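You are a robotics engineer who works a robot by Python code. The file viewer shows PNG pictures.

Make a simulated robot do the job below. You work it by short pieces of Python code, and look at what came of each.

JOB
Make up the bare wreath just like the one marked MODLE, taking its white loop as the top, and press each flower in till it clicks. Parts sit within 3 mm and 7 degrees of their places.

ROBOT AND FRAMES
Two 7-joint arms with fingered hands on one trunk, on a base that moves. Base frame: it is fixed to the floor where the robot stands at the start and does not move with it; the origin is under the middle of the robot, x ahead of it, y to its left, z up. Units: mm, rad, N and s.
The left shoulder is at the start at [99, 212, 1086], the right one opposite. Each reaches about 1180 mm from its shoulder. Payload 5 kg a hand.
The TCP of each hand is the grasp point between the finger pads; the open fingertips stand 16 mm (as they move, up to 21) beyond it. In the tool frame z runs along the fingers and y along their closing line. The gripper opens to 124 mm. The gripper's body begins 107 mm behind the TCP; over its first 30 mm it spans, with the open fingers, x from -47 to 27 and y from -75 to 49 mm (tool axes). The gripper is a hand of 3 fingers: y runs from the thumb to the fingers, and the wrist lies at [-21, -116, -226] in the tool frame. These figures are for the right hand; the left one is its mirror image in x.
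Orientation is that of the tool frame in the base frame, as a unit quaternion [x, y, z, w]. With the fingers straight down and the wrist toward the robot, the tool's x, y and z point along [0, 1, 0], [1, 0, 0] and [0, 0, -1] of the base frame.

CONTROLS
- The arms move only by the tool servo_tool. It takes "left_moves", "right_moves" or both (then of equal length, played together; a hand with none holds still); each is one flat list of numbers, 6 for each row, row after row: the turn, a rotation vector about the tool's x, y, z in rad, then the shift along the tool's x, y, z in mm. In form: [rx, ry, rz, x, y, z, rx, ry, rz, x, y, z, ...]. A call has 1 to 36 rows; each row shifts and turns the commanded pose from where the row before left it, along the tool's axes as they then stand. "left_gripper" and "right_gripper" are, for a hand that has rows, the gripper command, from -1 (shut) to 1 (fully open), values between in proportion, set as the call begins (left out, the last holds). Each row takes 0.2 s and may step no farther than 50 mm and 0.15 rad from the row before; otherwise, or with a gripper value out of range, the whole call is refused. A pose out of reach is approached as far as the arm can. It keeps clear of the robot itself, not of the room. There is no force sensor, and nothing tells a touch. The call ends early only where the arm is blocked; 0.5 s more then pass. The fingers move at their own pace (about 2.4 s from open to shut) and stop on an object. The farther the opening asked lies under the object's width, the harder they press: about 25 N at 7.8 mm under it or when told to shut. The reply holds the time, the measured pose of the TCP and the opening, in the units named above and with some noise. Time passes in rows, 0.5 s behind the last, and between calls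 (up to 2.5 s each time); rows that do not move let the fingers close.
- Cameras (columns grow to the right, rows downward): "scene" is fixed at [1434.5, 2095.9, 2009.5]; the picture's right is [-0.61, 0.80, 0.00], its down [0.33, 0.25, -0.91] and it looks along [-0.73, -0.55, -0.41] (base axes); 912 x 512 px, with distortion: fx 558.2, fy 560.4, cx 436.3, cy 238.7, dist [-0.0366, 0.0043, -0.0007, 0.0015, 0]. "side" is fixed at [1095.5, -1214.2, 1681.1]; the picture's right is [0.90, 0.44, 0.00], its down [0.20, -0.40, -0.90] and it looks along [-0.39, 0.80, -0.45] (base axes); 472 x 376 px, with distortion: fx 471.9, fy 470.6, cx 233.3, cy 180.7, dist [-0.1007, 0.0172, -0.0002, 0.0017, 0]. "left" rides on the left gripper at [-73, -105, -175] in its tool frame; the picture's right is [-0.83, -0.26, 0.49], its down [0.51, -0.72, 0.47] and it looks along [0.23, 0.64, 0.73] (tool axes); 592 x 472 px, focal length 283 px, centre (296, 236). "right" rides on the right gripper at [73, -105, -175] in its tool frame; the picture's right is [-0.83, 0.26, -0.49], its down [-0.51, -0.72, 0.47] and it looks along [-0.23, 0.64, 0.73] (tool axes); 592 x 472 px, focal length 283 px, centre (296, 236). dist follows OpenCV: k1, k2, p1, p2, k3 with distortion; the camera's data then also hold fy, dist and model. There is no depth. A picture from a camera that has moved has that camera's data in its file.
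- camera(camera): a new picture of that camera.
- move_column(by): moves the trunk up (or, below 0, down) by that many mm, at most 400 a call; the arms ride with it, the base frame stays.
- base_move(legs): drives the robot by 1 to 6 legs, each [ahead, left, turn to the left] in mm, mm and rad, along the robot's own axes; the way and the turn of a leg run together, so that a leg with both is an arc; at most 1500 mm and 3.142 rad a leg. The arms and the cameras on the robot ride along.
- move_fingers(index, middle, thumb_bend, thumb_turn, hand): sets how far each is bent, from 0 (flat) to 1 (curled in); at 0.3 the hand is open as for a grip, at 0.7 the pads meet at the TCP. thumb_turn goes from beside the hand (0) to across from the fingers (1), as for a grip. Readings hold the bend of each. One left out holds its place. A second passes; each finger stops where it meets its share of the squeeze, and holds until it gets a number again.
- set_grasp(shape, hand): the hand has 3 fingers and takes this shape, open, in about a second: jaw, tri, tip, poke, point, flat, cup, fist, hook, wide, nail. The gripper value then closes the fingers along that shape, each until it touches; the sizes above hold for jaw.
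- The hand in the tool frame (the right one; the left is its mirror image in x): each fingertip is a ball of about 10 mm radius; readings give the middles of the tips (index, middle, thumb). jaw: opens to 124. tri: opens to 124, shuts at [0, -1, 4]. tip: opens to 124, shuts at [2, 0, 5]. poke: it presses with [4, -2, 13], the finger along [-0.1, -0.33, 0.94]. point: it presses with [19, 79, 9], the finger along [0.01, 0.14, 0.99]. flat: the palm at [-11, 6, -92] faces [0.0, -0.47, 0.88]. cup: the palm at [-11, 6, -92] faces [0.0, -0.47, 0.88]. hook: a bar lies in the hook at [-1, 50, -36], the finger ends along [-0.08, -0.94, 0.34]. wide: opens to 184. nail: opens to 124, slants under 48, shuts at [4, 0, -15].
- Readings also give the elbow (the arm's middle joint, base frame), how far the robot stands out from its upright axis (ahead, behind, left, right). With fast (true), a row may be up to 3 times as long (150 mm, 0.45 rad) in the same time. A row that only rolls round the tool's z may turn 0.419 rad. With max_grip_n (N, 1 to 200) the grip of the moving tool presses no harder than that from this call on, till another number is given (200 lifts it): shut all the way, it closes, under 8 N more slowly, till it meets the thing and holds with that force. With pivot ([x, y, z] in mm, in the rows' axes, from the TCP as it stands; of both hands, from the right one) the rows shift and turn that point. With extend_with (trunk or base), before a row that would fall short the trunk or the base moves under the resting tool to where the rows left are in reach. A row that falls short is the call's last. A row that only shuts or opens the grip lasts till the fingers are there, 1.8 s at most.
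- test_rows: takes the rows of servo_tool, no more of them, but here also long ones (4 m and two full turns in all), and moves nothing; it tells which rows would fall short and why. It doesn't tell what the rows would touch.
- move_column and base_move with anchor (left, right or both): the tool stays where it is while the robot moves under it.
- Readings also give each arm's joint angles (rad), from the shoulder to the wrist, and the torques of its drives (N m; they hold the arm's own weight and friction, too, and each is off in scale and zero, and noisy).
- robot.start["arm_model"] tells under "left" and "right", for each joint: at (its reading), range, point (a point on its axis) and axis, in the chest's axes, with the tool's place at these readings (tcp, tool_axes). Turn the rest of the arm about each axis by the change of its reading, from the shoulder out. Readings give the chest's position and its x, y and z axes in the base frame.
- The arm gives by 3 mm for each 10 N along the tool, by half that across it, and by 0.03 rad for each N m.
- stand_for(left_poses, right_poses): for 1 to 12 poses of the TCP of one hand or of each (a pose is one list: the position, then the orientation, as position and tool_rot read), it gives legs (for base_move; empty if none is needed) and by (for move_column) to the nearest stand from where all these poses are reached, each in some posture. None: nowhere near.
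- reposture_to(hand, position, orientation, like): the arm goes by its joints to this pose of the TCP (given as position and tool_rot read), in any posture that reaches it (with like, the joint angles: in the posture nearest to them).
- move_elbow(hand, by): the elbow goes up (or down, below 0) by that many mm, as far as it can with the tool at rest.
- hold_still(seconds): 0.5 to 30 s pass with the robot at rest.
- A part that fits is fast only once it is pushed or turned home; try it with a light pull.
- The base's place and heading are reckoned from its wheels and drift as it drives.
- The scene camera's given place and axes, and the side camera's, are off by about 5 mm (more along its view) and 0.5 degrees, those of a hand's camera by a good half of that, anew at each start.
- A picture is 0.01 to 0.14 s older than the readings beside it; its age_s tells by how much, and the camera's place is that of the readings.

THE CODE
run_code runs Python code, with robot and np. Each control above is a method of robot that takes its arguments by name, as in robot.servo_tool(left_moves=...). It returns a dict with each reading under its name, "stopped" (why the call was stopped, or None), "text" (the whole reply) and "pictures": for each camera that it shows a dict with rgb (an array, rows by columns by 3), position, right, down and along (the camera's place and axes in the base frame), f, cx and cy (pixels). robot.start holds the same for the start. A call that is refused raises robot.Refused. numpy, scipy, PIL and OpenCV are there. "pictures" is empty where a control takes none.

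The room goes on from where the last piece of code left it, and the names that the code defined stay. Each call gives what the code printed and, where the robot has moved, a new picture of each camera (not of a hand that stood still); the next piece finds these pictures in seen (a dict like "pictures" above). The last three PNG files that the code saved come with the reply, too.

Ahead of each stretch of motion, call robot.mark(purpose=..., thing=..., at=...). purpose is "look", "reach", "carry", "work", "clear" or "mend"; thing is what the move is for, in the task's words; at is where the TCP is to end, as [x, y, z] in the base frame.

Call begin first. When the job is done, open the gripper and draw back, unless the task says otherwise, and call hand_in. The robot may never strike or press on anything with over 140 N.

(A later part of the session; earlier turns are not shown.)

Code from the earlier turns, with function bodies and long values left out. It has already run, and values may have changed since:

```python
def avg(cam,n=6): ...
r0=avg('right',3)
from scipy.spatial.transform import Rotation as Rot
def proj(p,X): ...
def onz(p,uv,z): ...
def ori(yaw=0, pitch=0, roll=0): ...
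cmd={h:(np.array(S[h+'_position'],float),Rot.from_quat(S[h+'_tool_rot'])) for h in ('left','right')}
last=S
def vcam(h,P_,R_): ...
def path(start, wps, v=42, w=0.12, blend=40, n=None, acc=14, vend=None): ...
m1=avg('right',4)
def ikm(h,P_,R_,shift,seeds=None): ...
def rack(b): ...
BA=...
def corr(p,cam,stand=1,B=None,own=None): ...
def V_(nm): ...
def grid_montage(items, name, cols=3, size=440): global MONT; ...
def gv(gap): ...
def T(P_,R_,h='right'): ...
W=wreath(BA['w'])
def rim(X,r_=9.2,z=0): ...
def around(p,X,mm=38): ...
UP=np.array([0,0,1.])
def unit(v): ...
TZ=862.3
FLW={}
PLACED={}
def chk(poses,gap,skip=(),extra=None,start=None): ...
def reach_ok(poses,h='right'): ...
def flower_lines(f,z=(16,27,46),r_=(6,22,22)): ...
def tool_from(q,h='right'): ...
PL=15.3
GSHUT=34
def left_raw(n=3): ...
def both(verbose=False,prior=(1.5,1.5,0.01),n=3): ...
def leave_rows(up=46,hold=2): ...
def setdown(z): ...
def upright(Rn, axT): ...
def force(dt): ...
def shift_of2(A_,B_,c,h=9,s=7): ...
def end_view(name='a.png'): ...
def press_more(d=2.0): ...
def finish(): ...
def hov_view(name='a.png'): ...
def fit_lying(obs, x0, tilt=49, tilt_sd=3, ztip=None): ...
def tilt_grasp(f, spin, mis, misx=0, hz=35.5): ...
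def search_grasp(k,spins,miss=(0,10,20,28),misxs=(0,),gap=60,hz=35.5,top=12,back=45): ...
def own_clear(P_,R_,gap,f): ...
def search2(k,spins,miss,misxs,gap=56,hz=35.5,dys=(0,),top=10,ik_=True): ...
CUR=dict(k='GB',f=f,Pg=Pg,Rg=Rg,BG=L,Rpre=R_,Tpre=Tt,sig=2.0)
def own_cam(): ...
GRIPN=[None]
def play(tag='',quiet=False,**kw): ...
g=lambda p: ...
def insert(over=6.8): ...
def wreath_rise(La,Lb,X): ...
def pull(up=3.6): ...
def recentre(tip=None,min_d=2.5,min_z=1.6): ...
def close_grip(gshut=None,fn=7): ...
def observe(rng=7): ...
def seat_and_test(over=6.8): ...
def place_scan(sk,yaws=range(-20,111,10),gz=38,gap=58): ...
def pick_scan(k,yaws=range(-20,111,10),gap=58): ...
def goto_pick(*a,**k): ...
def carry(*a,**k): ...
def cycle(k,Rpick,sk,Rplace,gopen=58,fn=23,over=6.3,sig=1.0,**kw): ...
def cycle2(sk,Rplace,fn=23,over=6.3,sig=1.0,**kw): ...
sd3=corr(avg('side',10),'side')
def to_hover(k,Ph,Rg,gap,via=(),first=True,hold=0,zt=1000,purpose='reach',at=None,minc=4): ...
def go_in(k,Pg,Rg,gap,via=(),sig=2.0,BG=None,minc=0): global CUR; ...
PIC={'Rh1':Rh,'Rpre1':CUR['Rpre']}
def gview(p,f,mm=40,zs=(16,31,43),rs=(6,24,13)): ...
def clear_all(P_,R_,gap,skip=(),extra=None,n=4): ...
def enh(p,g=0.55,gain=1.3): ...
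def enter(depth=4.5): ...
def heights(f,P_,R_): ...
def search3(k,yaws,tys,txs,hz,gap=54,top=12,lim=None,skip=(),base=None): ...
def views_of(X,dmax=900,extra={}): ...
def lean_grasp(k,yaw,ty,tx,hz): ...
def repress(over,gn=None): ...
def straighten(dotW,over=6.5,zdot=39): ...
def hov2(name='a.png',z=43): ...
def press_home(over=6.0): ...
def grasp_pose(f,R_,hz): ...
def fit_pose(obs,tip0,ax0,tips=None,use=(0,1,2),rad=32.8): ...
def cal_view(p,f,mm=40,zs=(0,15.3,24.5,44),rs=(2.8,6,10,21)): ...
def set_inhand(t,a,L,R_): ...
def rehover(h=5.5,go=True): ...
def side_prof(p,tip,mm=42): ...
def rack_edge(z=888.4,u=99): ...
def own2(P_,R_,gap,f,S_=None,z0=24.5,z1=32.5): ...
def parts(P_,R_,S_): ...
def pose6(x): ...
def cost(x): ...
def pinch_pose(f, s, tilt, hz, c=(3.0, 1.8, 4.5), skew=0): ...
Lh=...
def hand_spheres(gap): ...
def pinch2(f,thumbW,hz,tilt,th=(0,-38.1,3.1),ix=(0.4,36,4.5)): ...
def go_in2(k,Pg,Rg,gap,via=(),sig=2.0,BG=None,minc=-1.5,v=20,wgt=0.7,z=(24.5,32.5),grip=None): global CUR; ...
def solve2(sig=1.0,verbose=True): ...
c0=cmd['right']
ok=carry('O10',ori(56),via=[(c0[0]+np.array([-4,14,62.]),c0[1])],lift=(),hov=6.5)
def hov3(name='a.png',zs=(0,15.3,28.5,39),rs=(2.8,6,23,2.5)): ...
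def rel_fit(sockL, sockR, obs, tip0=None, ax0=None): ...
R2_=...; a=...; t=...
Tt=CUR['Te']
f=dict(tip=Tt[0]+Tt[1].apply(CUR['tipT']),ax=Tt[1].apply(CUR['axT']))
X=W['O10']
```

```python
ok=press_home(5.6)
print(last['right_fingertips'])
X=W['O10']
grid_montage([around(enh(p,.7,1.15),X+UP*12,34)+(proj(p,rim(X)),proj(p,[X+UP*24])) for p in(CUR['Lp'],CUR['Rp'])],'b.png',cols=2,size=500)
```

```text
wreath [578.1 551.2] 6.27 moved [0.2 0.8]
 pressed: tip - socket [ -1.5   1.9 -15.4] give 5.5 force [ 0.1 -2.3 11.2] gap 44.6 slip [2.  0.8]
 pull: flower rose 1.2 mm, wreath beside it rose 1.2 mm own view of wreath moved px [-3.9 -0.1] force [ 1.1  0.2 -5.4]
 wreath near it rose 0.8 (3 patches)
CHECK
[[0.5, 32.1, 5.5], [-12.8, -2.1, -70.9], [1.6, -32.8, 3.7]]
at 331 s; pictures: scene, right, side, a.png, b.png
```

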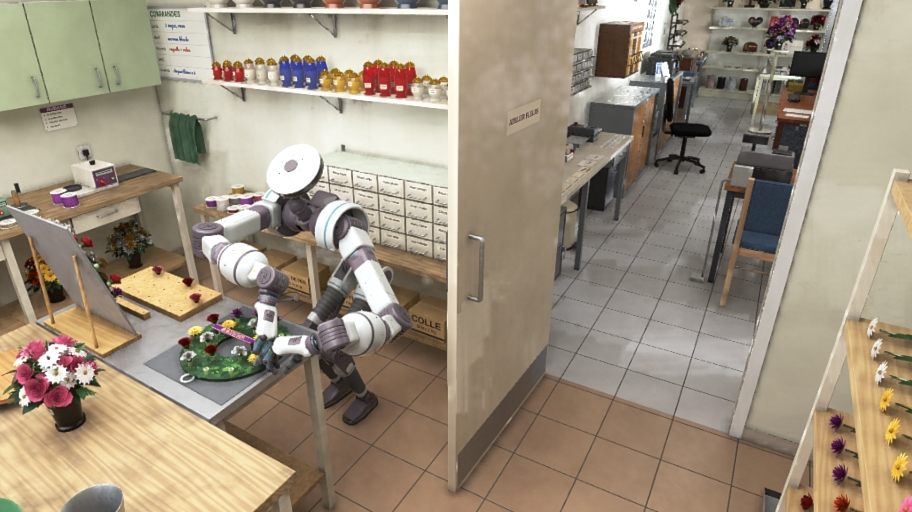

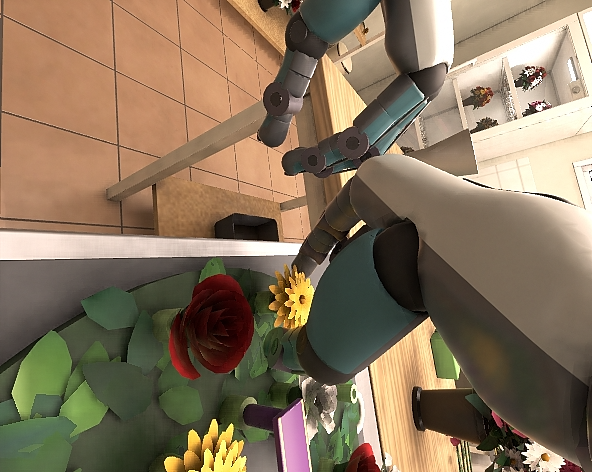

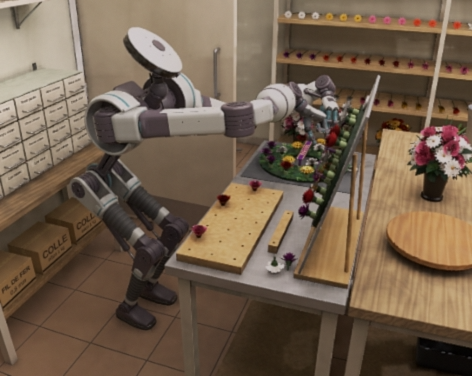

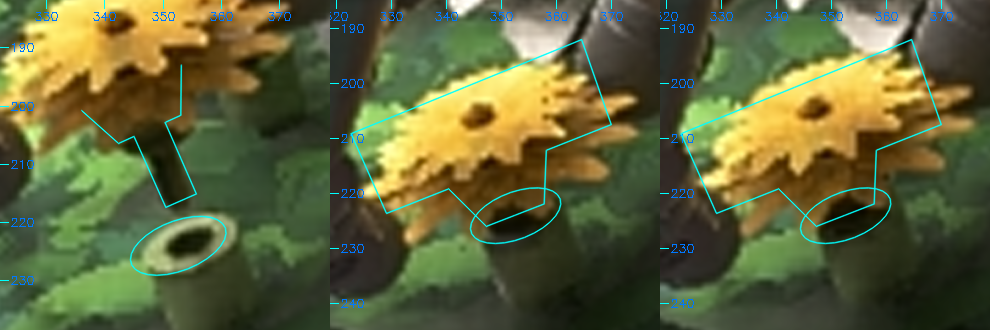

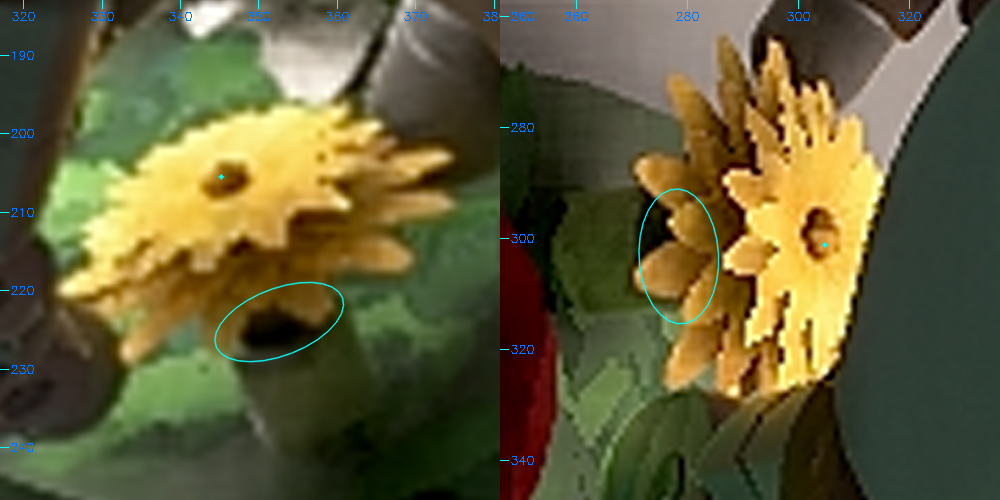

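```python
c0=cmd['right']
r=play('pull more',quiet=True,right=[(c0[0]+UP*z,c0[1]) for z in(1.3,2.0)])
L=avg('left',3);Lp_=CUR['Lp'];X=W['O10'];ppm=np.linalg.norm(proj(Lp_,X)-proj(Lp_,X+UP));dn=unit(proj(Lp_,X+UP)-proj(Lp_,X))
Lq=dict(Lp_);Lq['rgb']=L['rgb']
print('flower',shift_of2(Lp_,L,(346,206),9)@dn/ppm,'socket',shift_of2(Lp_,L,(356,236),7)@dn/ppm,'leaves',shift_of2(Lp_,L,(338,234),9)@dn/ppm,wreath_rise(Lp_,Lq,X),force(np.array(r['right_joint torques'])-CUR['t0']))
```

```text
flower 4.2708670588233995 socket 3.6108554725997393 leaves 4.215396238323025 (np.float64(3.8847365508593326), 3) [ 0.9 -0.7 -4.7]
at 331 s; pictures: scene, right, side
```

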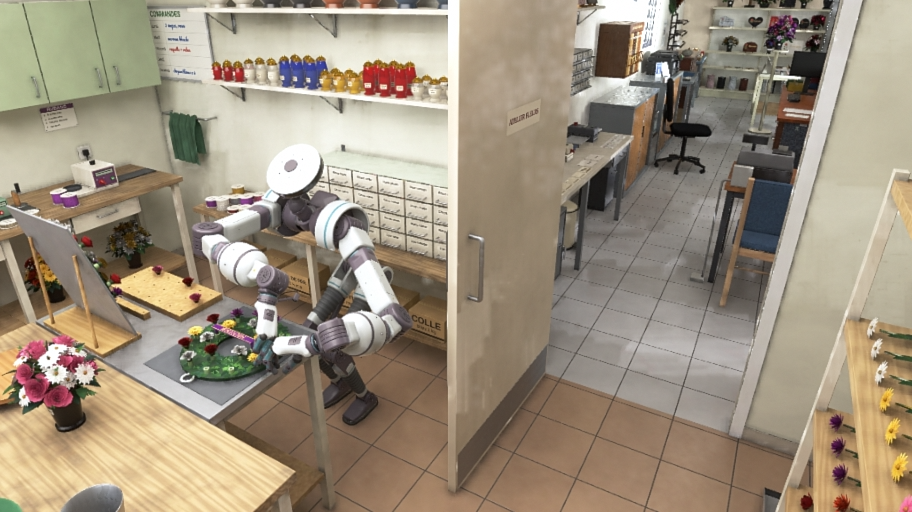

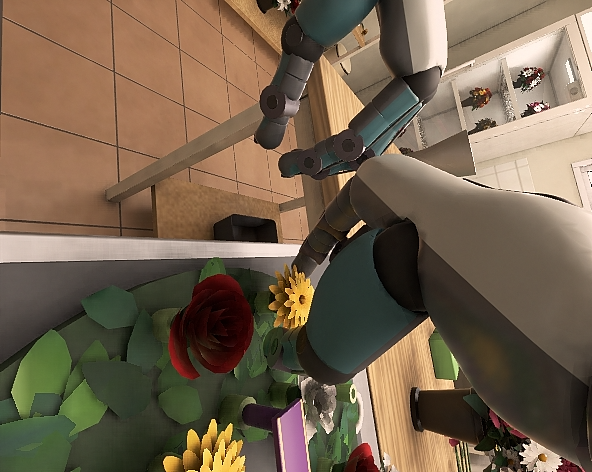

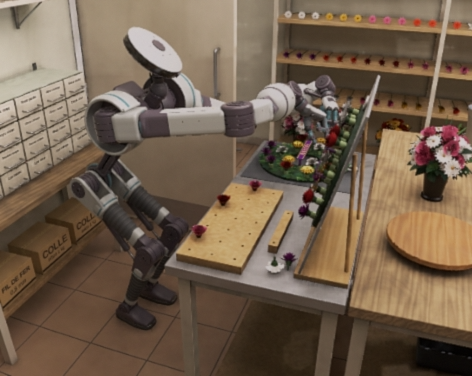

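```python
ps=[PIC['Rpre1'],PIC['Rh1'],corr(r0,'right',stand=0),corr(m1,'right',stand=0),sd3]
s4=corr(avg('side',10),'side',stand=0);ps[4]=s4
items=[cal_view(enh(p,.9,1.0),FLW['GU'],42,zs=(0,15.3,24.5,32.5),rs=(2.8,6,10,23)) for p in ps]
items+=[around(enh(p,.7,1.1),FLW['PB']['tip']+FLW['PB']['ax']*22,42) for p in ps]
grid_montage(items,'a.png',cols=5,size=380)
```

```text
at 331 s; pictures: a.png
```

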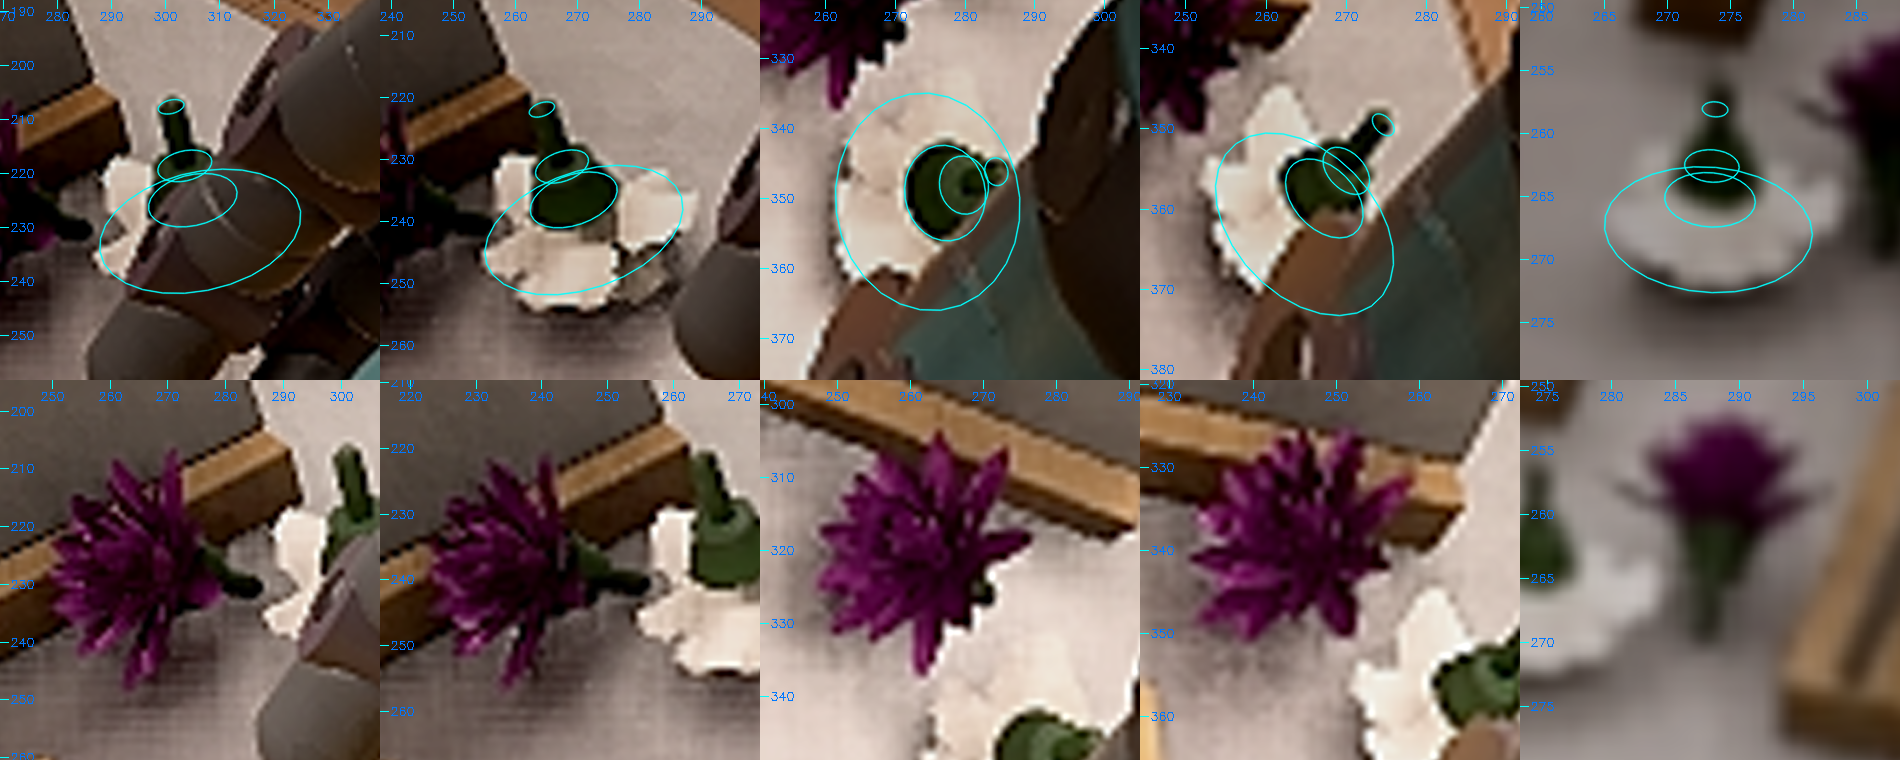

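```python
obsPB=[(PIC['Rpre1'],(284,230.7),2.5,.8),(PIC['Rh1'],(254.5,240.4),2.5,.8),(ps[2],(270.3,326),2.5,1.5),(PIC['Rpre1'],(257.5,227.5),44,2),(PIC['Rh1'],(229.5,238.5),44,2),(ps[2],(259,319.5),44,2),(ps[3],(243,338.5),44,2),(s4,(287.3,269),2.5,1.5),(s4,(288.5,254.5),44,1.5)]
t,a=fit_lying(obsPB,(768,-172,100),tilt=54,tilt_sd=4,ztip=TZ+1.2);FLW['PB'].update(tip=t,ax=a)
PC=np.array([0.3,1.0,4.0])
def lean(yaw,ty): return ori(yaw)*Rot.from_euler('y',ty,degrees=True)
def at(C,R_): return np.array(C,float)-R_.apply(PC),R_
q0=last['right_joint angles']
def rep(P_,R_,gap=56,skip=()):
    q,e,pts,mg=ikm('right',P_,R_,(0,0,0),[q0]);return '%s ik %.1f mg %.2f elbow %s q %s'%(clear_all(P_,R_,gap,skip=skip,n=3),e,mg,pts[3].round(),np.round(q,1))
CA=FLW['GU']['tip']-UP*32.5
for y in(-60,-45,-30,-15,0,15,30): print('A',y,rep(*at(CA,lean(y,55)),skip=('GU',)))
for y in(60,75,90): print('A2',y,rep(*at(CA,lean(y,-55)),skip=('GU',)))
for S_ in((580,-40,888.7+22),(660,270,TZ+22)):
    for y in(0,30,45,60,90):
        print(S_,'B',y,rep(*at(S_,lean(y,-62)),skip=('GU',)))
        print(S_,'C',y,rep(*at(S_,lean(y,30)),skip=('GU',)))
```

```text
tip [ 767.3 -169.   863.5] az 105.1 tilt 52.3 sd [1.2 0.8] [3.6 2. ] head [ 759.9 -141.6  885.5] res [ 0.  -0.5 -0.4  0.3 -0.6  0.3  0.6 -0.   0.1  0.2 -0.9 -0.3  0.4 -0.6 -0.3  1.  -0.1  1.2 -0.4]
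A -60 [(2.1, 'table'), (10.2, 'rack'), (14.9, 'PB')] ik 0.0 mg 0.54 elbow [ 107. -376. 1060.] q [ 2.   1.4 -1.5  1.9  0.4 -0.8  2.5]
A -45 [(2.1, 'table'), (7.5, 'rack'), (23.8, 'PB')] ik 0.0 mg 0.74 elbow [  92. -380. 1060.] q [ 1.9  1.4 -1.5  1.8  0.7 -0.5  2. ]
A -30 [(2.1, 'table'), (7.2, 'rack'), (17.5, 'easel foot')] ik 0.0 mg 0.89 elbow [ 101. -378. 1065.] q [ 2.   1.4 -1.6  1.6  1.7 -0.3  1. ]
A -15 [(2.1, 'table'), (9.3, 'easel foot'), (9.6, 'rack')] ik 0.0 mg 0.49 elbow [ 130. -368. 1055.] q [ 2.   1.3 -1.5  1.4  2.4 -0.5  0.2]
A 0 [(2.1, 'table'), (3.3, 'PB'), (4.1, 'easel foot')] ik 0.0 mg 0.42 elbow [ 175. -345. 1021.] q [ 1.8  1.2 -1.2  1.2  2.4 -0.9 -0.1]
A 15 [(-3.2, 'PB'), (1.8, 'easel foot'), (2.1, 'table')] ik 0.0 mg 0.41 elbow [ 241. -305. 1010.] q [ 1.9  1.  -1.2  0.9  2.5 -1.3 -0.3]
A 30 [(-8.1, 'PB'), (-3.4, 'easel foot'), (2.1, 'table')] ik 0.0 mg 0.32 elbow [ 335. -221. 1025.] q [ 2.   0.8 -1.2  0.4  2.4 -1.7 -0.5]
A2 60 [(-15.5, 'PB'), (-5.9, 'H01'), (2.6, 'table')] ik 0.0 mg 0.60 elbow [ 121. -372. 1102.] q [ 2.4  1.3 -1.9  1.8  0.9 -0.4 -0.4]
A2 75 [(-8.9, 'PB'), (2.6, 'table'), (5.2, 'rack')] ik 0.0 mg 0.65 elbow [ 113. -375. 1096.] q [ 2.3  1.3 -1.8  1.7  1.9 -0.3 -1.5]
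A2 90 [(-3.2, 'PB'), (2.6, 'table'), (12.5, 'bar')] ik 0.0 mg 0.50 elbow [ 121. -372. 1065.] q [ 2.   1.3 -1.5  1.6  2.4 -0.6 -2.2]
(580, -40, 910.7) B 0 [(6.6, 'H16'), (11.0, 'rack'), (37.4, 'table')] ik 0.0 mg 0.11 elbow [ 315. -229. 1207.] q [ 2.6  0.8 -2.2  2.2  0.7 -1.9  0.9]
(580, -40, 910.7) C 0 [(10.9, 'rack'), (37.3, 'table'), (49.5, 'bar')] ik 0.0 mg 0.51 elbow [  74. -385. 1098.] q [ 2.3  1.4 -1.7  2.   1.6 -0.8  0.8]
(580, -40, 910.7) B 30 [(11.0, 'rack'), (22.7, 'H04'), (37.4, 'table')] ik 0.0 mg 0.15 elbow [ 212. -329. 1133.] q [ 2.4  1.1 -2.   2.4  0.3 -1.5  0.5]
(580, -40, 910.7) C 30 [(10.9, 'rack'), (37.3, 'table'), (49.6, 'bar')] ik 0.0 mg 0.73 elbow [ 131. -369. 1084.] q [ 2.2  1.3 -1.5  1.7  2.1 -1.  -0.1]
(580, -40, 910.7) B 45 [(11.0, 'rack'), (27.9, 'H04'), (37.4, 'table')] ik 0.0 mg 0.11 elbow [ 142. -364. 1114.] q [ 2.4  1.3 -2.   2.4  0.3 -1.2  0.3]
(580, -40, 910.7) C 45 [(10.9, 'rack'), (37.3, 'table'), (52.2, 'bar')] ik 0.0 mg 0.66 elbow [ 171. -352. 1060.] q [ 2.   1.2 -1.3  1.6  2.2 -1.2 -0.3]
(580, -40, 910.7) B 60 [(11.0, 'rack'), (29.4, 'H04'), (37.4, 'table')] ik 0.0 mg 0.13 elbow [  77. -385. 1097.] q [ 2.4  1.4 -1.9  2.4  0.3 -0.8  0.1]
(580, -40, 910.7) C 60 [(10.9, 'rack'), (37.3, 'table'), (52.1, 'bar')] ik 0.0 mg 0.56 elbow [ 212. -331. 1072.] q [ 2.1  1.1 -1.4  1.5  2.3 -1.4 -0.5]
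(580, -40, 910.7) B 90 [(11.0, 'rack'), (33.3, 'H04'), (37.4, 'table')] ik 0.0 mg 0.32 elbow [  16. -395. 1083.] q [ 2.1  1.6 -1.6  2.2  1.7 -0.3 -1.5]
(580, -40, 910.7) C 90 [(10.9, 'rack'), (36.9, 'model'), (37.3, 'table')] ik 0.0 mg 0.31 elbow [ 287. -275. 1124.] q [ 2.3  0.9 -1.8  1.3  2.5 -1.7 -1. ]
(660, 270, 884.3) B 0 [(-25.3, 'I4'), (-12.8, 'sockets'), (-2.8, 'O3')] ik 0.0 mg 0.20 elbow [ 422.  107. 1246.] q [ 2.6  0.  -2.2  1.6  1.1 -1.8  1.1]
(660, 270, 884.3) C 0 [(10.9, 'table'), (19.6, 'rack'), (49.0, 'easel foot')] ik 0.0 mg 0.56 elbow [ 319. -245. 1060.] q [ 2.1  0.8 -1.5  2.   1.  -0.9  1.5]
(660, 270, 884.3) B 30 [(-4.3, 'O5'), (-1.6, 'O3'), (8.4, 'O4')] ik 0.0 mg 0.36 elbow [ 421.   -8. 1223.] q [ 2.5  0.3 -2.1  1.9  0.7 -1.6  0.9]
(660, 270, 884.3) C 30 [(10.9, 'table'), (13.3, 'rack'), (41.7, 'model')] ik 0.0 mg 0.80 elbow [ 329. -233. 1060.] q [ 2.1  0.8 -1.5  1.7  1.7 -0.8  0.5]
(660, 270, 884.3) B 45 [(7.5, 'O3'), (9.2, 'O4'), (11.0, 'rack')] ik 0.0 mg 0.45 elbow [ 410.  -86. 1176.] q [ 2.4  0.4 -2.   2.1  0.4 -1.5  0.7]
(660, 270, 884.3) C 45 [(10.9, 'table'), (17.7, 'rack'), (21.1, 'model')] ik 0.0 mg 0.85 elbow [ 349. -210. 1060.] q [ 2.1  0.7 -1.5  1.6  2.  -0.9  0.1]
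(660, 270, 884.3) B 60 [(4.9, 'rack'), (11.0, 'table'), (16.8, 'O4')] ik 0.0 mg 0.37 elbow [ 381. -163. 1114.] q [ 2.3  0.6 -1.8  2.1  0.3 -1.3  0.4]
(660, 270, 884.3) C 60 [(-4.0, 'model'), (10.9, 'table'), (24.4, 'rack')] ik 0.0 mg 0.70 elbow [ 373. -176. 1060.] q [ 2.1  0.6 -1.5  1.4  2.2 -1.1 -0.3]
(660, 270, 884.3) B 90 [(-9.6, 'rack'), (1.4, 'H16'), (11.0, 'table')] ik 0.0 mg 0.38 elbow [ 314. -250. 1112.] q [ 2.3  0.8 -1.9  2.1  0.3 -0.6  0.1]
(660, 270, 884.3) C 90 [(-58.0, 'model'), (-25.0, 'easel'), (10.9, 'table')] ik 0.0 mg 0.49 elbow [ 419.  -84. 1080.] q [ 2.2  0.4 -1.6  1.1  2.4 -1.5 -0.8]
at 331 s; pictures: none, as the robot has not moved
```

```python
Hh=rack(BA['b']);print({k:v[:2].round().tolist() for k,v in Hh.items() if 520<v[0]<640 and -60<v[1]<140})
PLACED['O10']='yellow'
for S_ in((590,20),(595,60),(600,90)):
    for y in(30,40,50):
        print(S_,'B',y,rep(*at(S_+(910.7,),lean(y,-62)),skip=('GU',)))
    print(S_,'C',rep(*at(S_+(910.7,),lean(40,40)),skip=('GU',)))
for m in(15,):
    for y in range(-30,131,15):
        print('O12',y,rep(*at(W['O12']+UP*(32.5-PL),lean(y,-m)),skip=('GU','sockets')))
```

```text
{'H13': [532.0, -18.0], 'H14': [525.0, 52.0], 'H23': [602.0, -10.0], 'H24': [594.0, 60.0], 'H25': [586.0, 129.0]}
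(590, 20) B 30 [(11.0, 'rack'), (27.0, 'H04'), (37.4, 'table')] ik 0.0 mg 0.18 elbow [ 275. -280. 1162.] q [ 2.5  0.9 -2.   2.3  0.4 -1.6  0.6]
(590, 20) B 40 [(11.0, 'rack'), (21.5, 'H04'), (37.4, 'table')] ik 0.0 mg 0.13 elbow [ 233. -316. 1133.] q [ 2.4  1.1 -2.   2.4  0.3 -1.4  0.5]
(590, 20) B 50 [(11.0, 'rack'), (18.7, 'H04'), (37.4, 'table')] ik 0.0 mg 0.11 elbow [ 189. -342. 1125.] q [ 2.4  1.2 -2.   2.4  0.3 -1.2  0.4]
(590, 20) C [(10.8, 'rack'), (36.2, 'bar'), (37.2, 'table')] ik 0.0 mg 0.55 elbow [ 193. -341. 1059.] q [ 2.   1.2 -1.4  1.6  2.3 -1.1 -0.2]
(595, 60) B 30 [(11.0, 'rack'), (31.1, 'bar'), (32.9, 'H16')] ik 0.0 mg 0.20 elbow [ 311. -242. 1180.] q [ 2.5  0.8 -2.1  2.3  0.4 -1.6  0.7]
(595, 60) B 40 [(11.0, 'rack'), (31.6, 'H16'), (34.4, 'H04')] ik 0.0 mg 0.15 elbow [ 274. -285. 1142.] q [ 2.4  0.9 -2.   2.4  0.3 -1.5  0.5]
(595, 60) B 50 [(11.0, 'rack'), (27.5, 'H04'), (33.6, 'H16')] ik 0.0 mg 0.12 elbow [ 233. -316. 1128.] q [ 2.4  1.1 -1.9  2.4  0.3 -1.3  0.4]
(595, 60) C [(10.8, 'rack'), (31.9, 'bar'), (37.2, 'table')] ik 0.1 mg 0.60 elbow [ 211. -330. 1054.] q [ 2.   1.1 -1.4  1.6  2.3 -1.1 -0.1]
(600, 90) B 30 [(11.0, 'rack'), (21.2, 'H16'), (25.9, 'bar')] ik 0.0 mg 0.23 elbow [ 334. -210. 1194.] q [ 2.5  0.7 -2.1  2.3  0.5 -1.7  0.7]
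(600, 90) B 40 [(11.0, 'rack'), (26.8, 'H16'), (29.4, 'bar')] ik 0.0 mg 0.18 elbow [ 303. -254. 1164.] q [ 2.5  0.9 -2.   2.3  0.4 -1.5  0.6]
(600, 90) B 50 [(11.0, 'rack'), (25.1, 'H16'), (34.1, 'bar')] ik 0.0 mg 0.14 elbow [ 264. -294. 1129.] q [ 2.4  1.  -1.9  2.4  0.3 -1.3  0.4]
(600, 90) C [(10.8, 'rack'), (28.4, 'bar'), (37.2, 'table')] ik 0.0 mg 0.60 elbow [ 226. -321. 1060.] q [ 2.1  1.1 -1.4  1.7  2.3 -1.  -0.1]
O12 -30 [(35.5, 'O1'), (35.5, 'I1'), (36.9, 'table')] ik 24.0 mg 0.02 elbow [ 399.  296. 1121.] q [ 2.3 -0.4 -1.6  0.7  1.  -1.8  1.4]
O12 -15 [(25.4, 'I1'), (34.8, 'I8'), (36.9, 'table')] ik 0.1 mg 0.02 elbow [ 398.  296. 1134.] q [ 2.3 -0.4 -1.7  0.7  1.  -1.7  1.3]
O12 0 [(15.4, 'I1'), (34.5, 'I8'), (36.9, 'table')] ik 0.0 mg 0.13 elbow [ 417.  249. 1138.] q [ 2.3 -0.3 -1.6  0.9  1.  -1.5  1.1]
O12 15 [(6.4, 'I1'), (36.9, 'table'), (38.5, 'I8')] ik 0.0 mg 0.22 elbow [ 432.  208. 1124.] q [ 2.3 -0.2 -1.6  1.1  1.  -1.4  0.9]
O12 30 [(-1.6, 'I1'), (36.9, 'table'), (41.2, 'O1')] ik 0.0 mg 0.29 elbow [ 440.  174. 1124.] q [ 2.3 -0.1 -1.6  1.1  1.  -1.3  0.7]
O12 45 [(-5.3, 'I1'), (31.0, 'O1'), (36.9, 'table')] ik 0.0 mg 0.35 elbow [ 444.  146. 1124.] q [ 2.3 -0.1 -1.6  1.2  1.1 -1.1  0.5]
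O12 60 [(-3.0, 'I1'), (21.5, 'O1'), (36.9, 'table')] ik 0.0 mg 0.39 elbow [ 446.  126. 1123.] q [ 2.3 -0.  -1.6  1.2  1.3 -1.   0.2]
O12 75 [(4.7, 'I1'), (12.8, 'O1'), (36.9, 'table')] ik 0.0 mg 0.41 elbow [ 447.  117. 1122.] q [ 2.3  0.  -1.6  1.2  1.5 -0.9 -0.2]
O12 90 [(6.0, 'O1'), (15.0, 'I1'), (36.9, 'table')] ik 0.0 mg 0.40 elbow [ 447.  121. 1121.] q [ 2.3 -0.  -1.6  1.1  1.8 -0.9 -0.6]
O12 105 [(4.2, 'O1'), (26.1, 'I1'), (36.9, 'table')] ik 0.0 mg 0.36 elbow [ 445.  139. 1119.] q [ 2.3 -0.  -1.6  0.9  2.  -1.  -1. ]
O12 120 [(8.3, 'O1'), (36.9, 'table'), (37.4, 'I1')] ik 0.0 mg 0.29 elbow [ 440.  174. 1118.] q [ 2.3 -0.1 -1.6  0.8  2.2 -1.2 -1.4]
at 331 s; pictures: none, as the robot has not moved
```

```python
Tt=tool_from(PIC['YLh']);S_=hand_spheres(56);Pw=Tt[0]+Tt[1].apply(S_[:,:3])
def circ(p,c,r_):
    v=unit(c-p['position']);e1=unit(np.cross(v,UP));e2=np.cross(v,e1);t=np.linspace(0,2*np.pi,24)[:,None];return proj(p,c+r_*(np.cos(t)*e1+np.sin(t)*e2))
key=[((0.5,36.5,4.6),9.5),((-18,37,-40),14),((-15,10,-32),12),((-13,-3,-54),10),((0,-38,3.4),11.5),((4,54,-44),14),((2,48,-13),11.5)]
grid_montage([around(enh(Lh,.8,1.1),Tt[0]+UP*35,80),around(enh(Lh,.8,1.1),Tt[0]+UP*35,80)+tuple(circ(Lh,Tt[0]+Tt[1].apply(c),r_) for c,r_ in key)],'a.png',cols=2,size=640)
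L=CUR['Lp'];Tt=CUR['Tp']
grid_montage([around(enh(L,.8,1.1),Tt[0]+UP*30,95)+tuple(circ(L,Tt[0]+Tt[1].apply(c),r_) for c,r_ in key[1:4])],'b.png',cols=1,size=640)
```

```text
at 331 s; pictures: a.png, b.png
```

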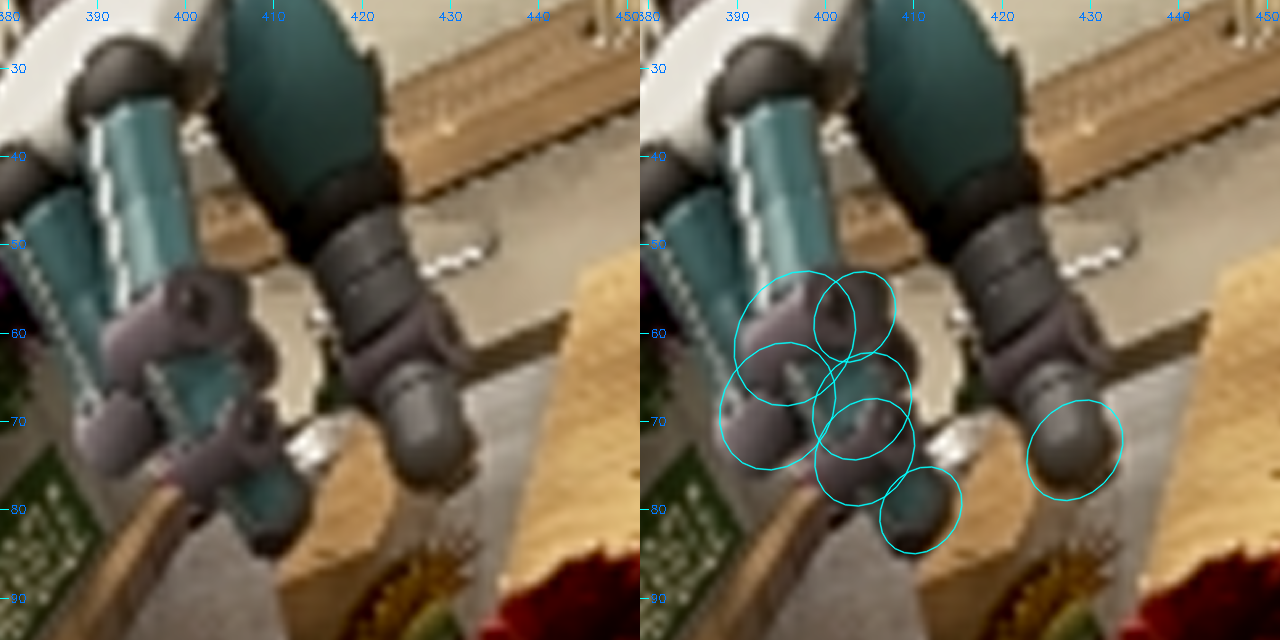

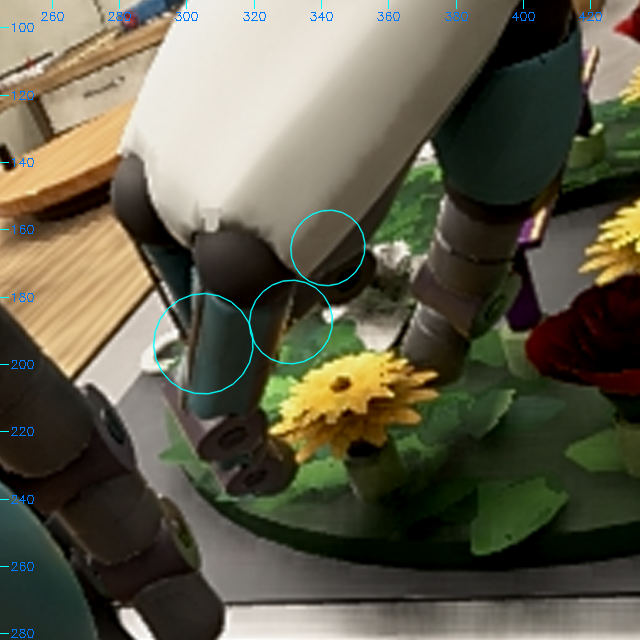

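```python
del PLACED['O10']
YAWA=-22
RA_=lean(YAWA,55);CA=FLW['GU']['tip']-UP*31.8;Pg,Rg=at(CA,RA_)
hd=unit(np.r_[RA_.apply([0,0,-1])[:2],0])
Ph=Pg+UP*40+hd*22
via=[(np.array([600,150,1000.]),lean(20,15)),(Ph+np.array([-45,25,50.]),RA_)]
pre,top=leave_rows(max(990-cmd['right'][0][2],40),2);st=pre[-1]
pr=pre+path(st,[top]+via+[T(Ph,Rg)],blend=30,acc=24,vend=12)
c=chk(pr[len(pre):],60,start=st);print(len(pr),c,reach_ok(pr),clear_all(Ph,Rg,60),clear_all(Pg,Rg,58,skip=('GU',)))
cm=vcam('right',Ph,Rg);print(cm['position'],proj(cm,[FLW['GU']['tip'],CA,FLW['PB']['tip']]))
```

```text
31 (17.9, 'ribbon', 0) True [(27.6, 'GU'), (31.2, 'rack'), (42.8, 'table'), (43.5, 'easel foot')] [(2.8, 'table'), (8.2, 'rack'), (13.0, 'easel foot'), (16.2, 'PB')]
[ 586.3 -263.2 1079. ] [[275.8 300.3]
 [291.6 319.9]
 [279.9 301.6]]
at 331 s; pictures: scene, side
```

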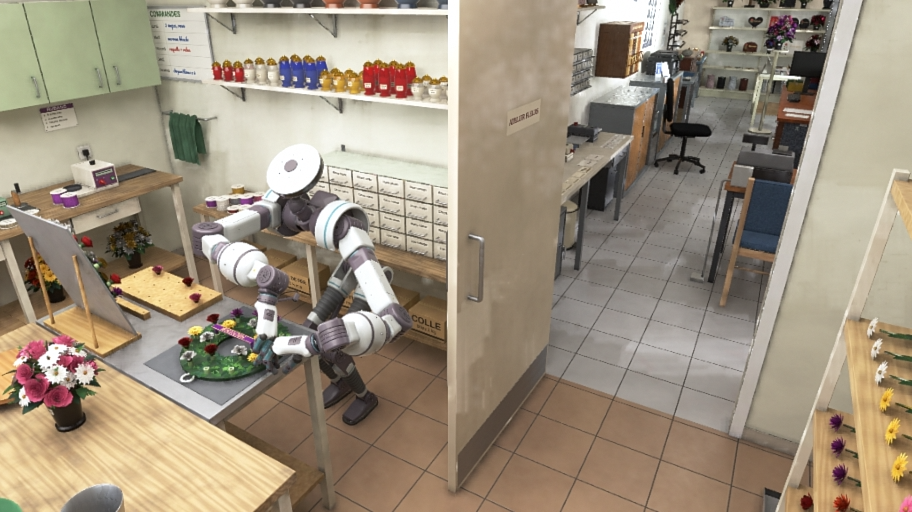

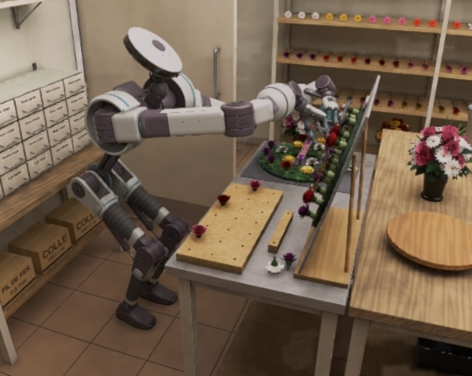

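```python
finish()
res=to_hover('GU',Ph,Rg,60,via=via,hold=2,zt=990,at=Pg)
if res:
    Lh,Rh=res;PIC['GUh']=Rh
    grid_montage([cal_view(enh(Rh,.9,1.0),FLW['GU'],45,zs=(0,15.3,24.5,32.5),rs=(2.8,6,10,23))+tuple(proj(Rh,l) for l in flower_lines(FLW['PB'],(0,15.3,30,46),(2.8,6,23,3))),around(enh(Rh,.9,1.0),CA+UP*10,45)],'a.png',cols=2,size=640)
```

```text
GU rows 31 leave (12.6, 'ribbon', 3) clear (11.3, 'O10', 0) True flower px [[276.0, 300.0], [294.0, 322.0]]
right at [ 725.3 -207.4  916.5] err [ 2.   1.2 -2.6] rot err(base,deg) [-0.01, 0.07, 0.16] gap 60.9 t 339.5 stopped None
[101.9, -375.5, 1041.6] [1.742, 1.342, -1.14, 1.504, 2.019, -0.538, 0.55]
 wreath [578.  551.4] 6.64 moved [-0.1  0.2]
at 339 s; pictures: scene, right, side, a.png
```

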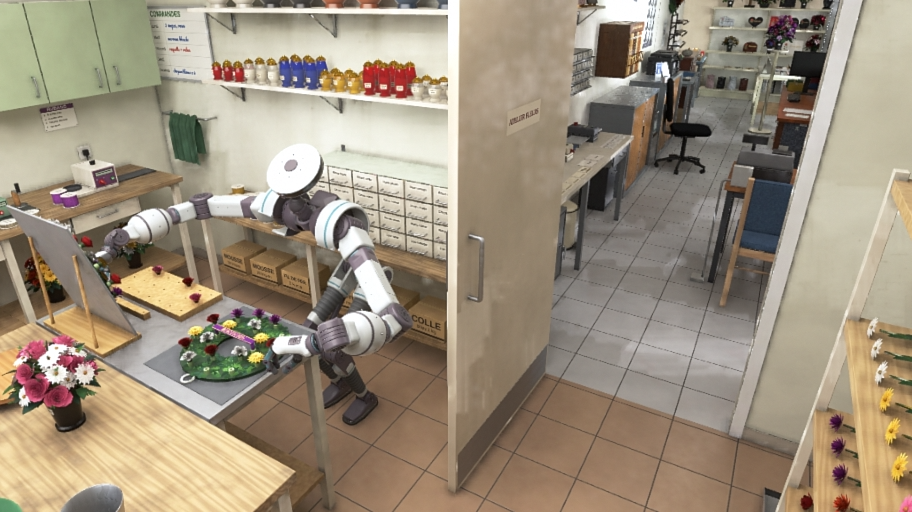

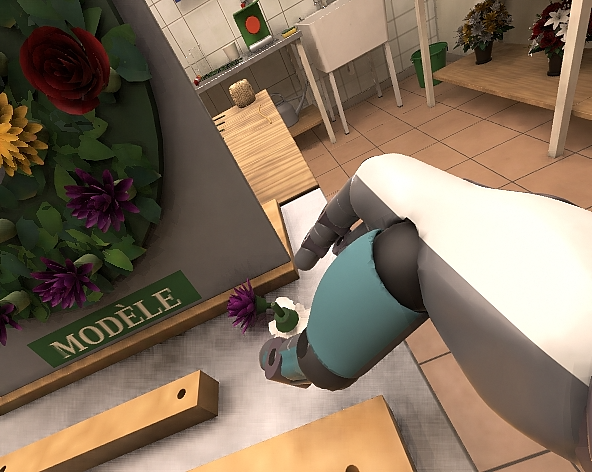

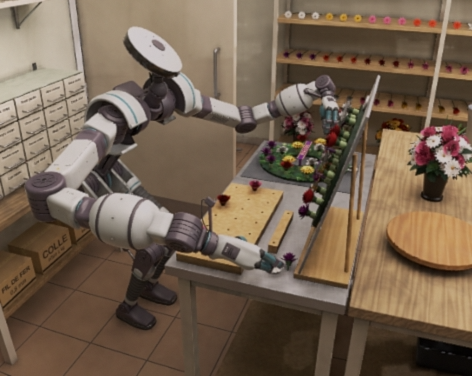

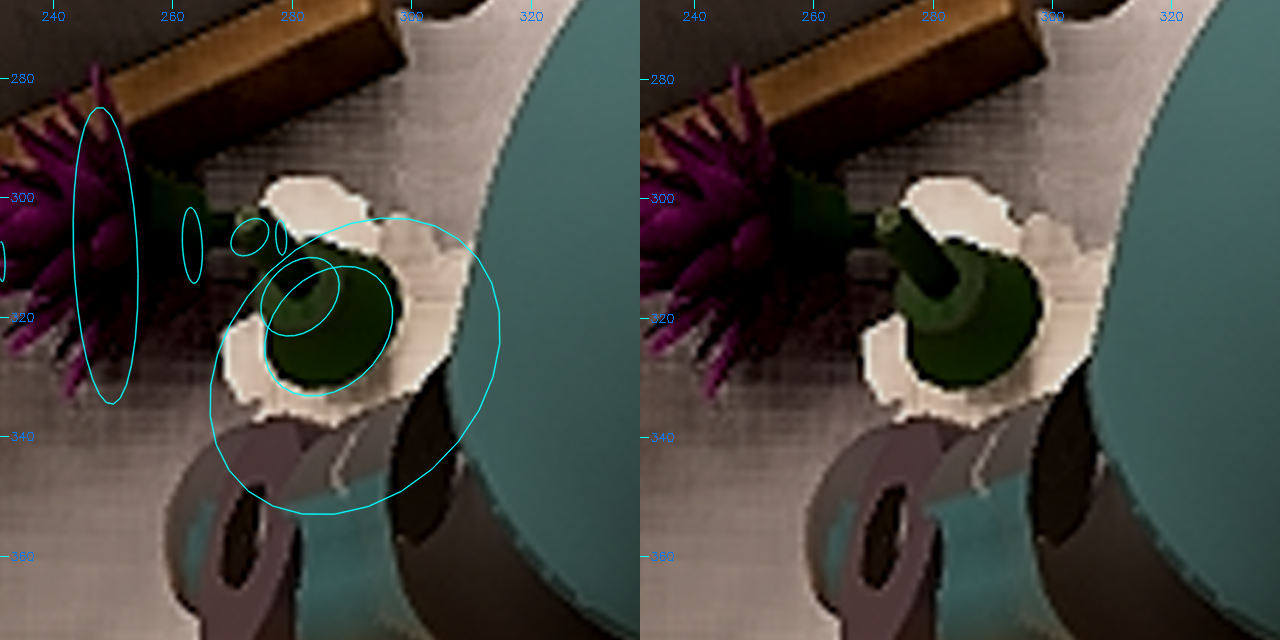

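```python
grid_montage([around(enh(p,.6,1.3),FLW['GU']['tip']-UP*14,24) for p in(Rh,PIC['Rpre1'],PIC['Rh1'])],'a.png',cols=3,size=520)
obsGU=[(Rh,(273.7,304.5),2.0,.7),(Rh,(281,315),15.3,.7),(Rh,(286.8,320),24.5,1.0),(PIC['Rpre1'],(301,208.3),2.0,.8),(PIC['Rh1'],(264.3,222.6),2.0,.8),(PIC['Rh1'],(267,231),15.3,1),(PIC['Rh1'],(269.5,236),24.5,1),(ps[3],(274,349.5),2.0,1.5),(ps[2],(277,349),24.5,1.5)]
t,a=fit_pose(obsGU,FLW['GU']['tip'],-UP)
print(t+a*32, Rh['position']-np.array(Rh['raw']['position']))
```

```text
tip [ 735.2 -185.1  908.3] axis*57 [ -4.3  -0.7 -57.1] sd [0.9 0.5 0.8] [2.6 2.2] res [ 0.4  0.8  0.6 -0.6 -0.6  0.8 -0.8 -0.2 -0.3 -0.4  0.2 -0.5 -0.2 -0.1 -0.1 -0.3  0.4 -0.3]
[ 732.8 -185.5  876.4] [ 4.7 -3.3 -1.7]
at 339 s; pictures: a.png
```

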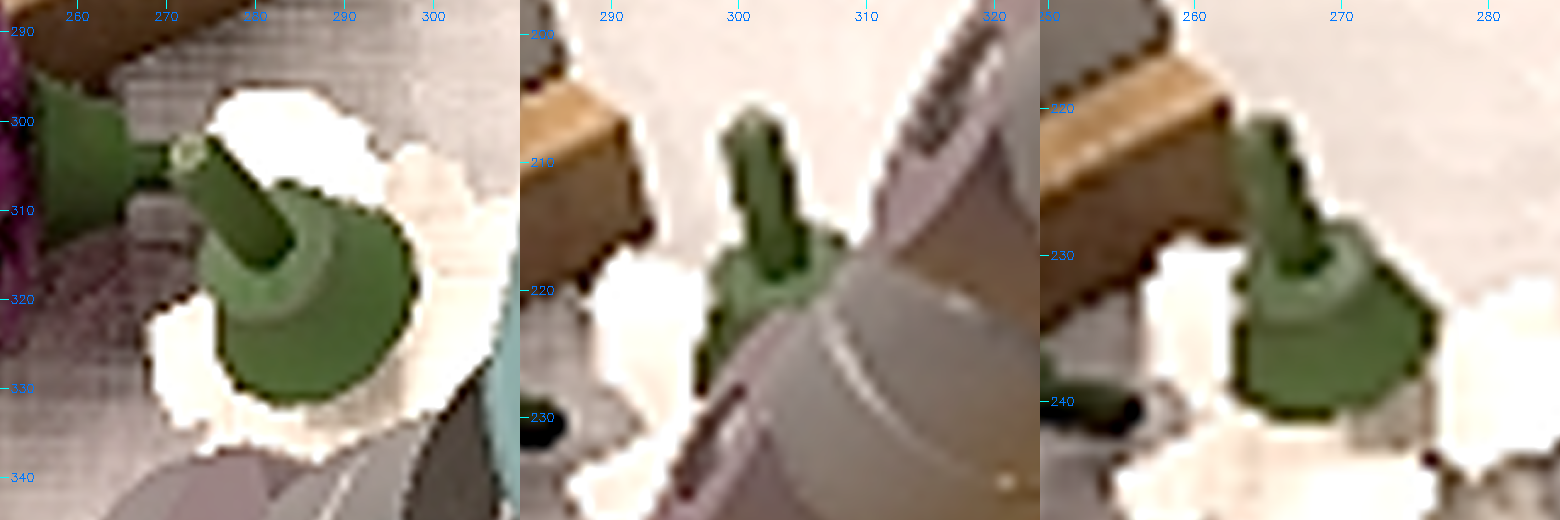

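```python
pts=[onz(Rh,uv,908.3-z) for uv,z in(((273.7,304.5),2),((281,315),15.3),((286.8,320),24.5))];print(np.array(pts))
xy=np.mean(pts,0)[:2];FLW['GU']['tip'][:2]=0.7*xy+0.3*(t+a*32)[:2];print(FLW['GU']['tip'])
CA=FLW['GU']['tip']-UP*31.8;Pg,Rg=at(CA,RA_)
ok=go_in2('GU',Pg,Rg,60,via=[(Pg+UP*16+hd*5,Rg)],z=(28.5,36.5),wgt=0.6)
if ok:
    Rp_=CUR['Rpre'];Tt=CUR['Tpre'];tips=(Tt[0]+Tt[1].apply(last['right_fingertips']))[[0,2]];print(tips,Tt[1].inv().apply(CA-Tt[0]))
    grid_montage([cal_view(enh(Rp_,.9,1.0),FLW['GU'],50,zs=(0,15.3,24.5,32.5),rs=(2.8,6,10,23))+(proj(Rp_,tips),),around(enh(corr(avg('side',6),'side',stand=0)),CA,70)],'a.png',cols=2,size=600)
```

```text
[[ 735.8 -184.8  906.3]
 [ 733.9 -184.8  893. ]
 [ 734.1 -185.9  883.8]]
[ 734.1 -185.3  908.3]
5 (4.5, 'table', 4) [22.8, 14.9, 7.8, 5.4, 5.3] offset [ 0.2  1.2 -1.7]
 wreath [577.9 551.5] 6.63 moved [-0.1  0.1]
off [ 0.1 -0.7  0.6] rot [ 0.1 -0.   0.1] finger heights [31.5  8.3 31.1] [[0.8, 39.6, 5.3], [-13.9, -4.4, -56.3], [0.5, -40.7, 4.3]] dtorque [ 1.5 -1.1  1.   1.1 -0.3 -0.1  0.2]
[[ 770.4 -199.1  876.8]
 [ 695.5 -170.1  877.2]] [0.1 0.7 4.9]
at 341 s; pictures: scene, right, side, a.png
```

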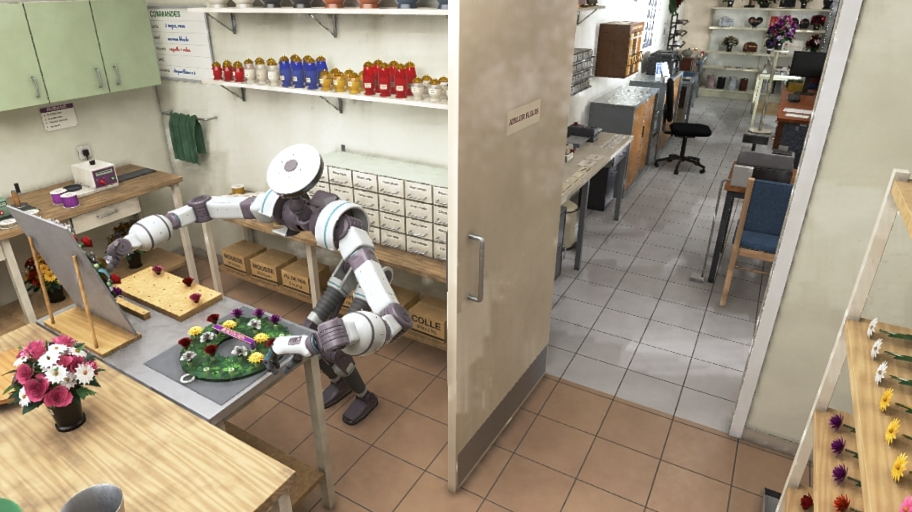

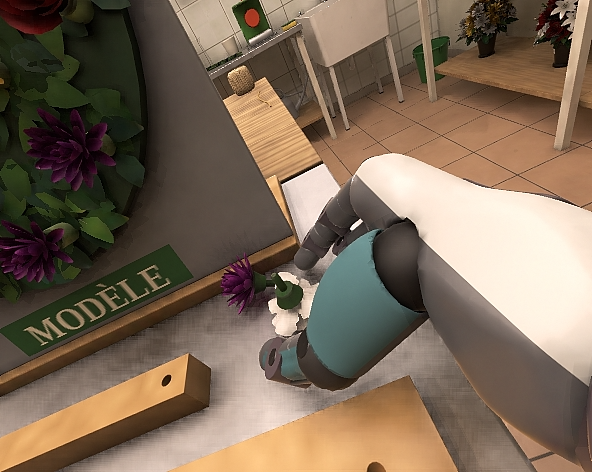

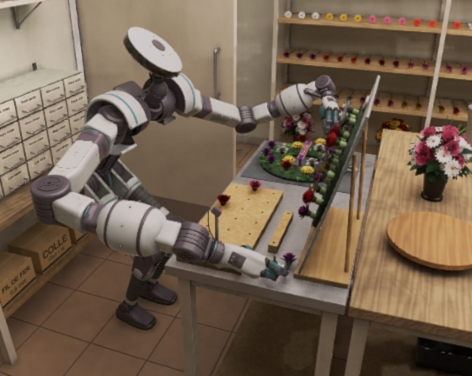

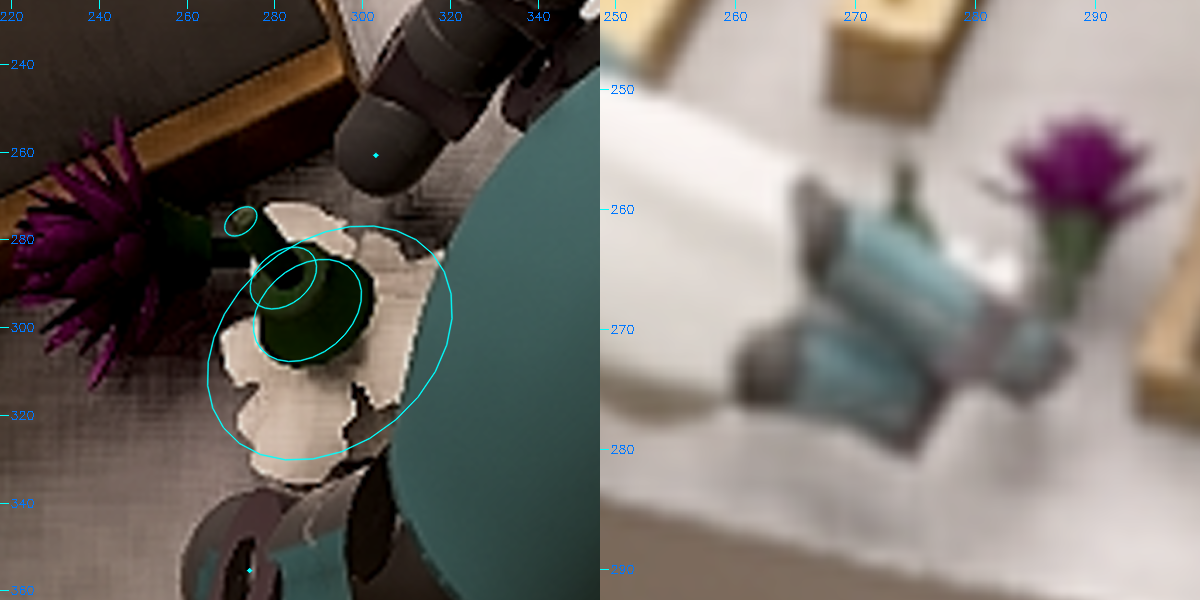

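```python
def close2(fn=10,zs=(0,15.3,24.5,32.5),rs=(2.8,6,10,23)):
    r=play('pinch',quiet=True,right=[cmd['right']],right_gripper=gv(GSHUT),max_grip_n=fn)
    L,R_=both(n=4);Tt=tool_from(R_);f=CUR['f']
    CUR.update(Tg=Tt,tip0=Tt[1].inv().apply(f['tip']-Tt[0]),ax0=Tt[1].inv().apply(f['ax']),Rgrip=R_,Lgrip=L,obs=[])
    tp=np.array(r['right_fingertips']);d=np.linalg.norm(tp[0]-tp[2])
    print(r['right_finger_gap'],tp.tolist(),'span %.1f'%d,'heights',((tp-CUR['tip0'])@CUR['ax0'])[[0,2]],'shift',shift_of2(CUR['Rpre'],R_,(288,300),14),r['time_s'])
    grid_montage([cal_view(enh(p,.8,1.1),f,45,zs,rs) for p in(CUR['Rpre'],R_)],'a.png',cols=2,size=520)
    return 63<d<70
c0=cmd['right'];play('sink',quiet=True,right=[(c0[0]-UP*1.5,c0[1])])
print(close2())
```

```text
wreath [578.  551.5] 6.64 moved [0. 0.]
46.7 [[0.6, 32.5, 4.3], [-12.8, -4.9, -64.6], [0.3, -34.8, 2.4]] span 67.3 heights [33.1 32.3] shift [-0. -1.] 342.5
True
at 343 s; pictures: scene, right, side, a.png
```

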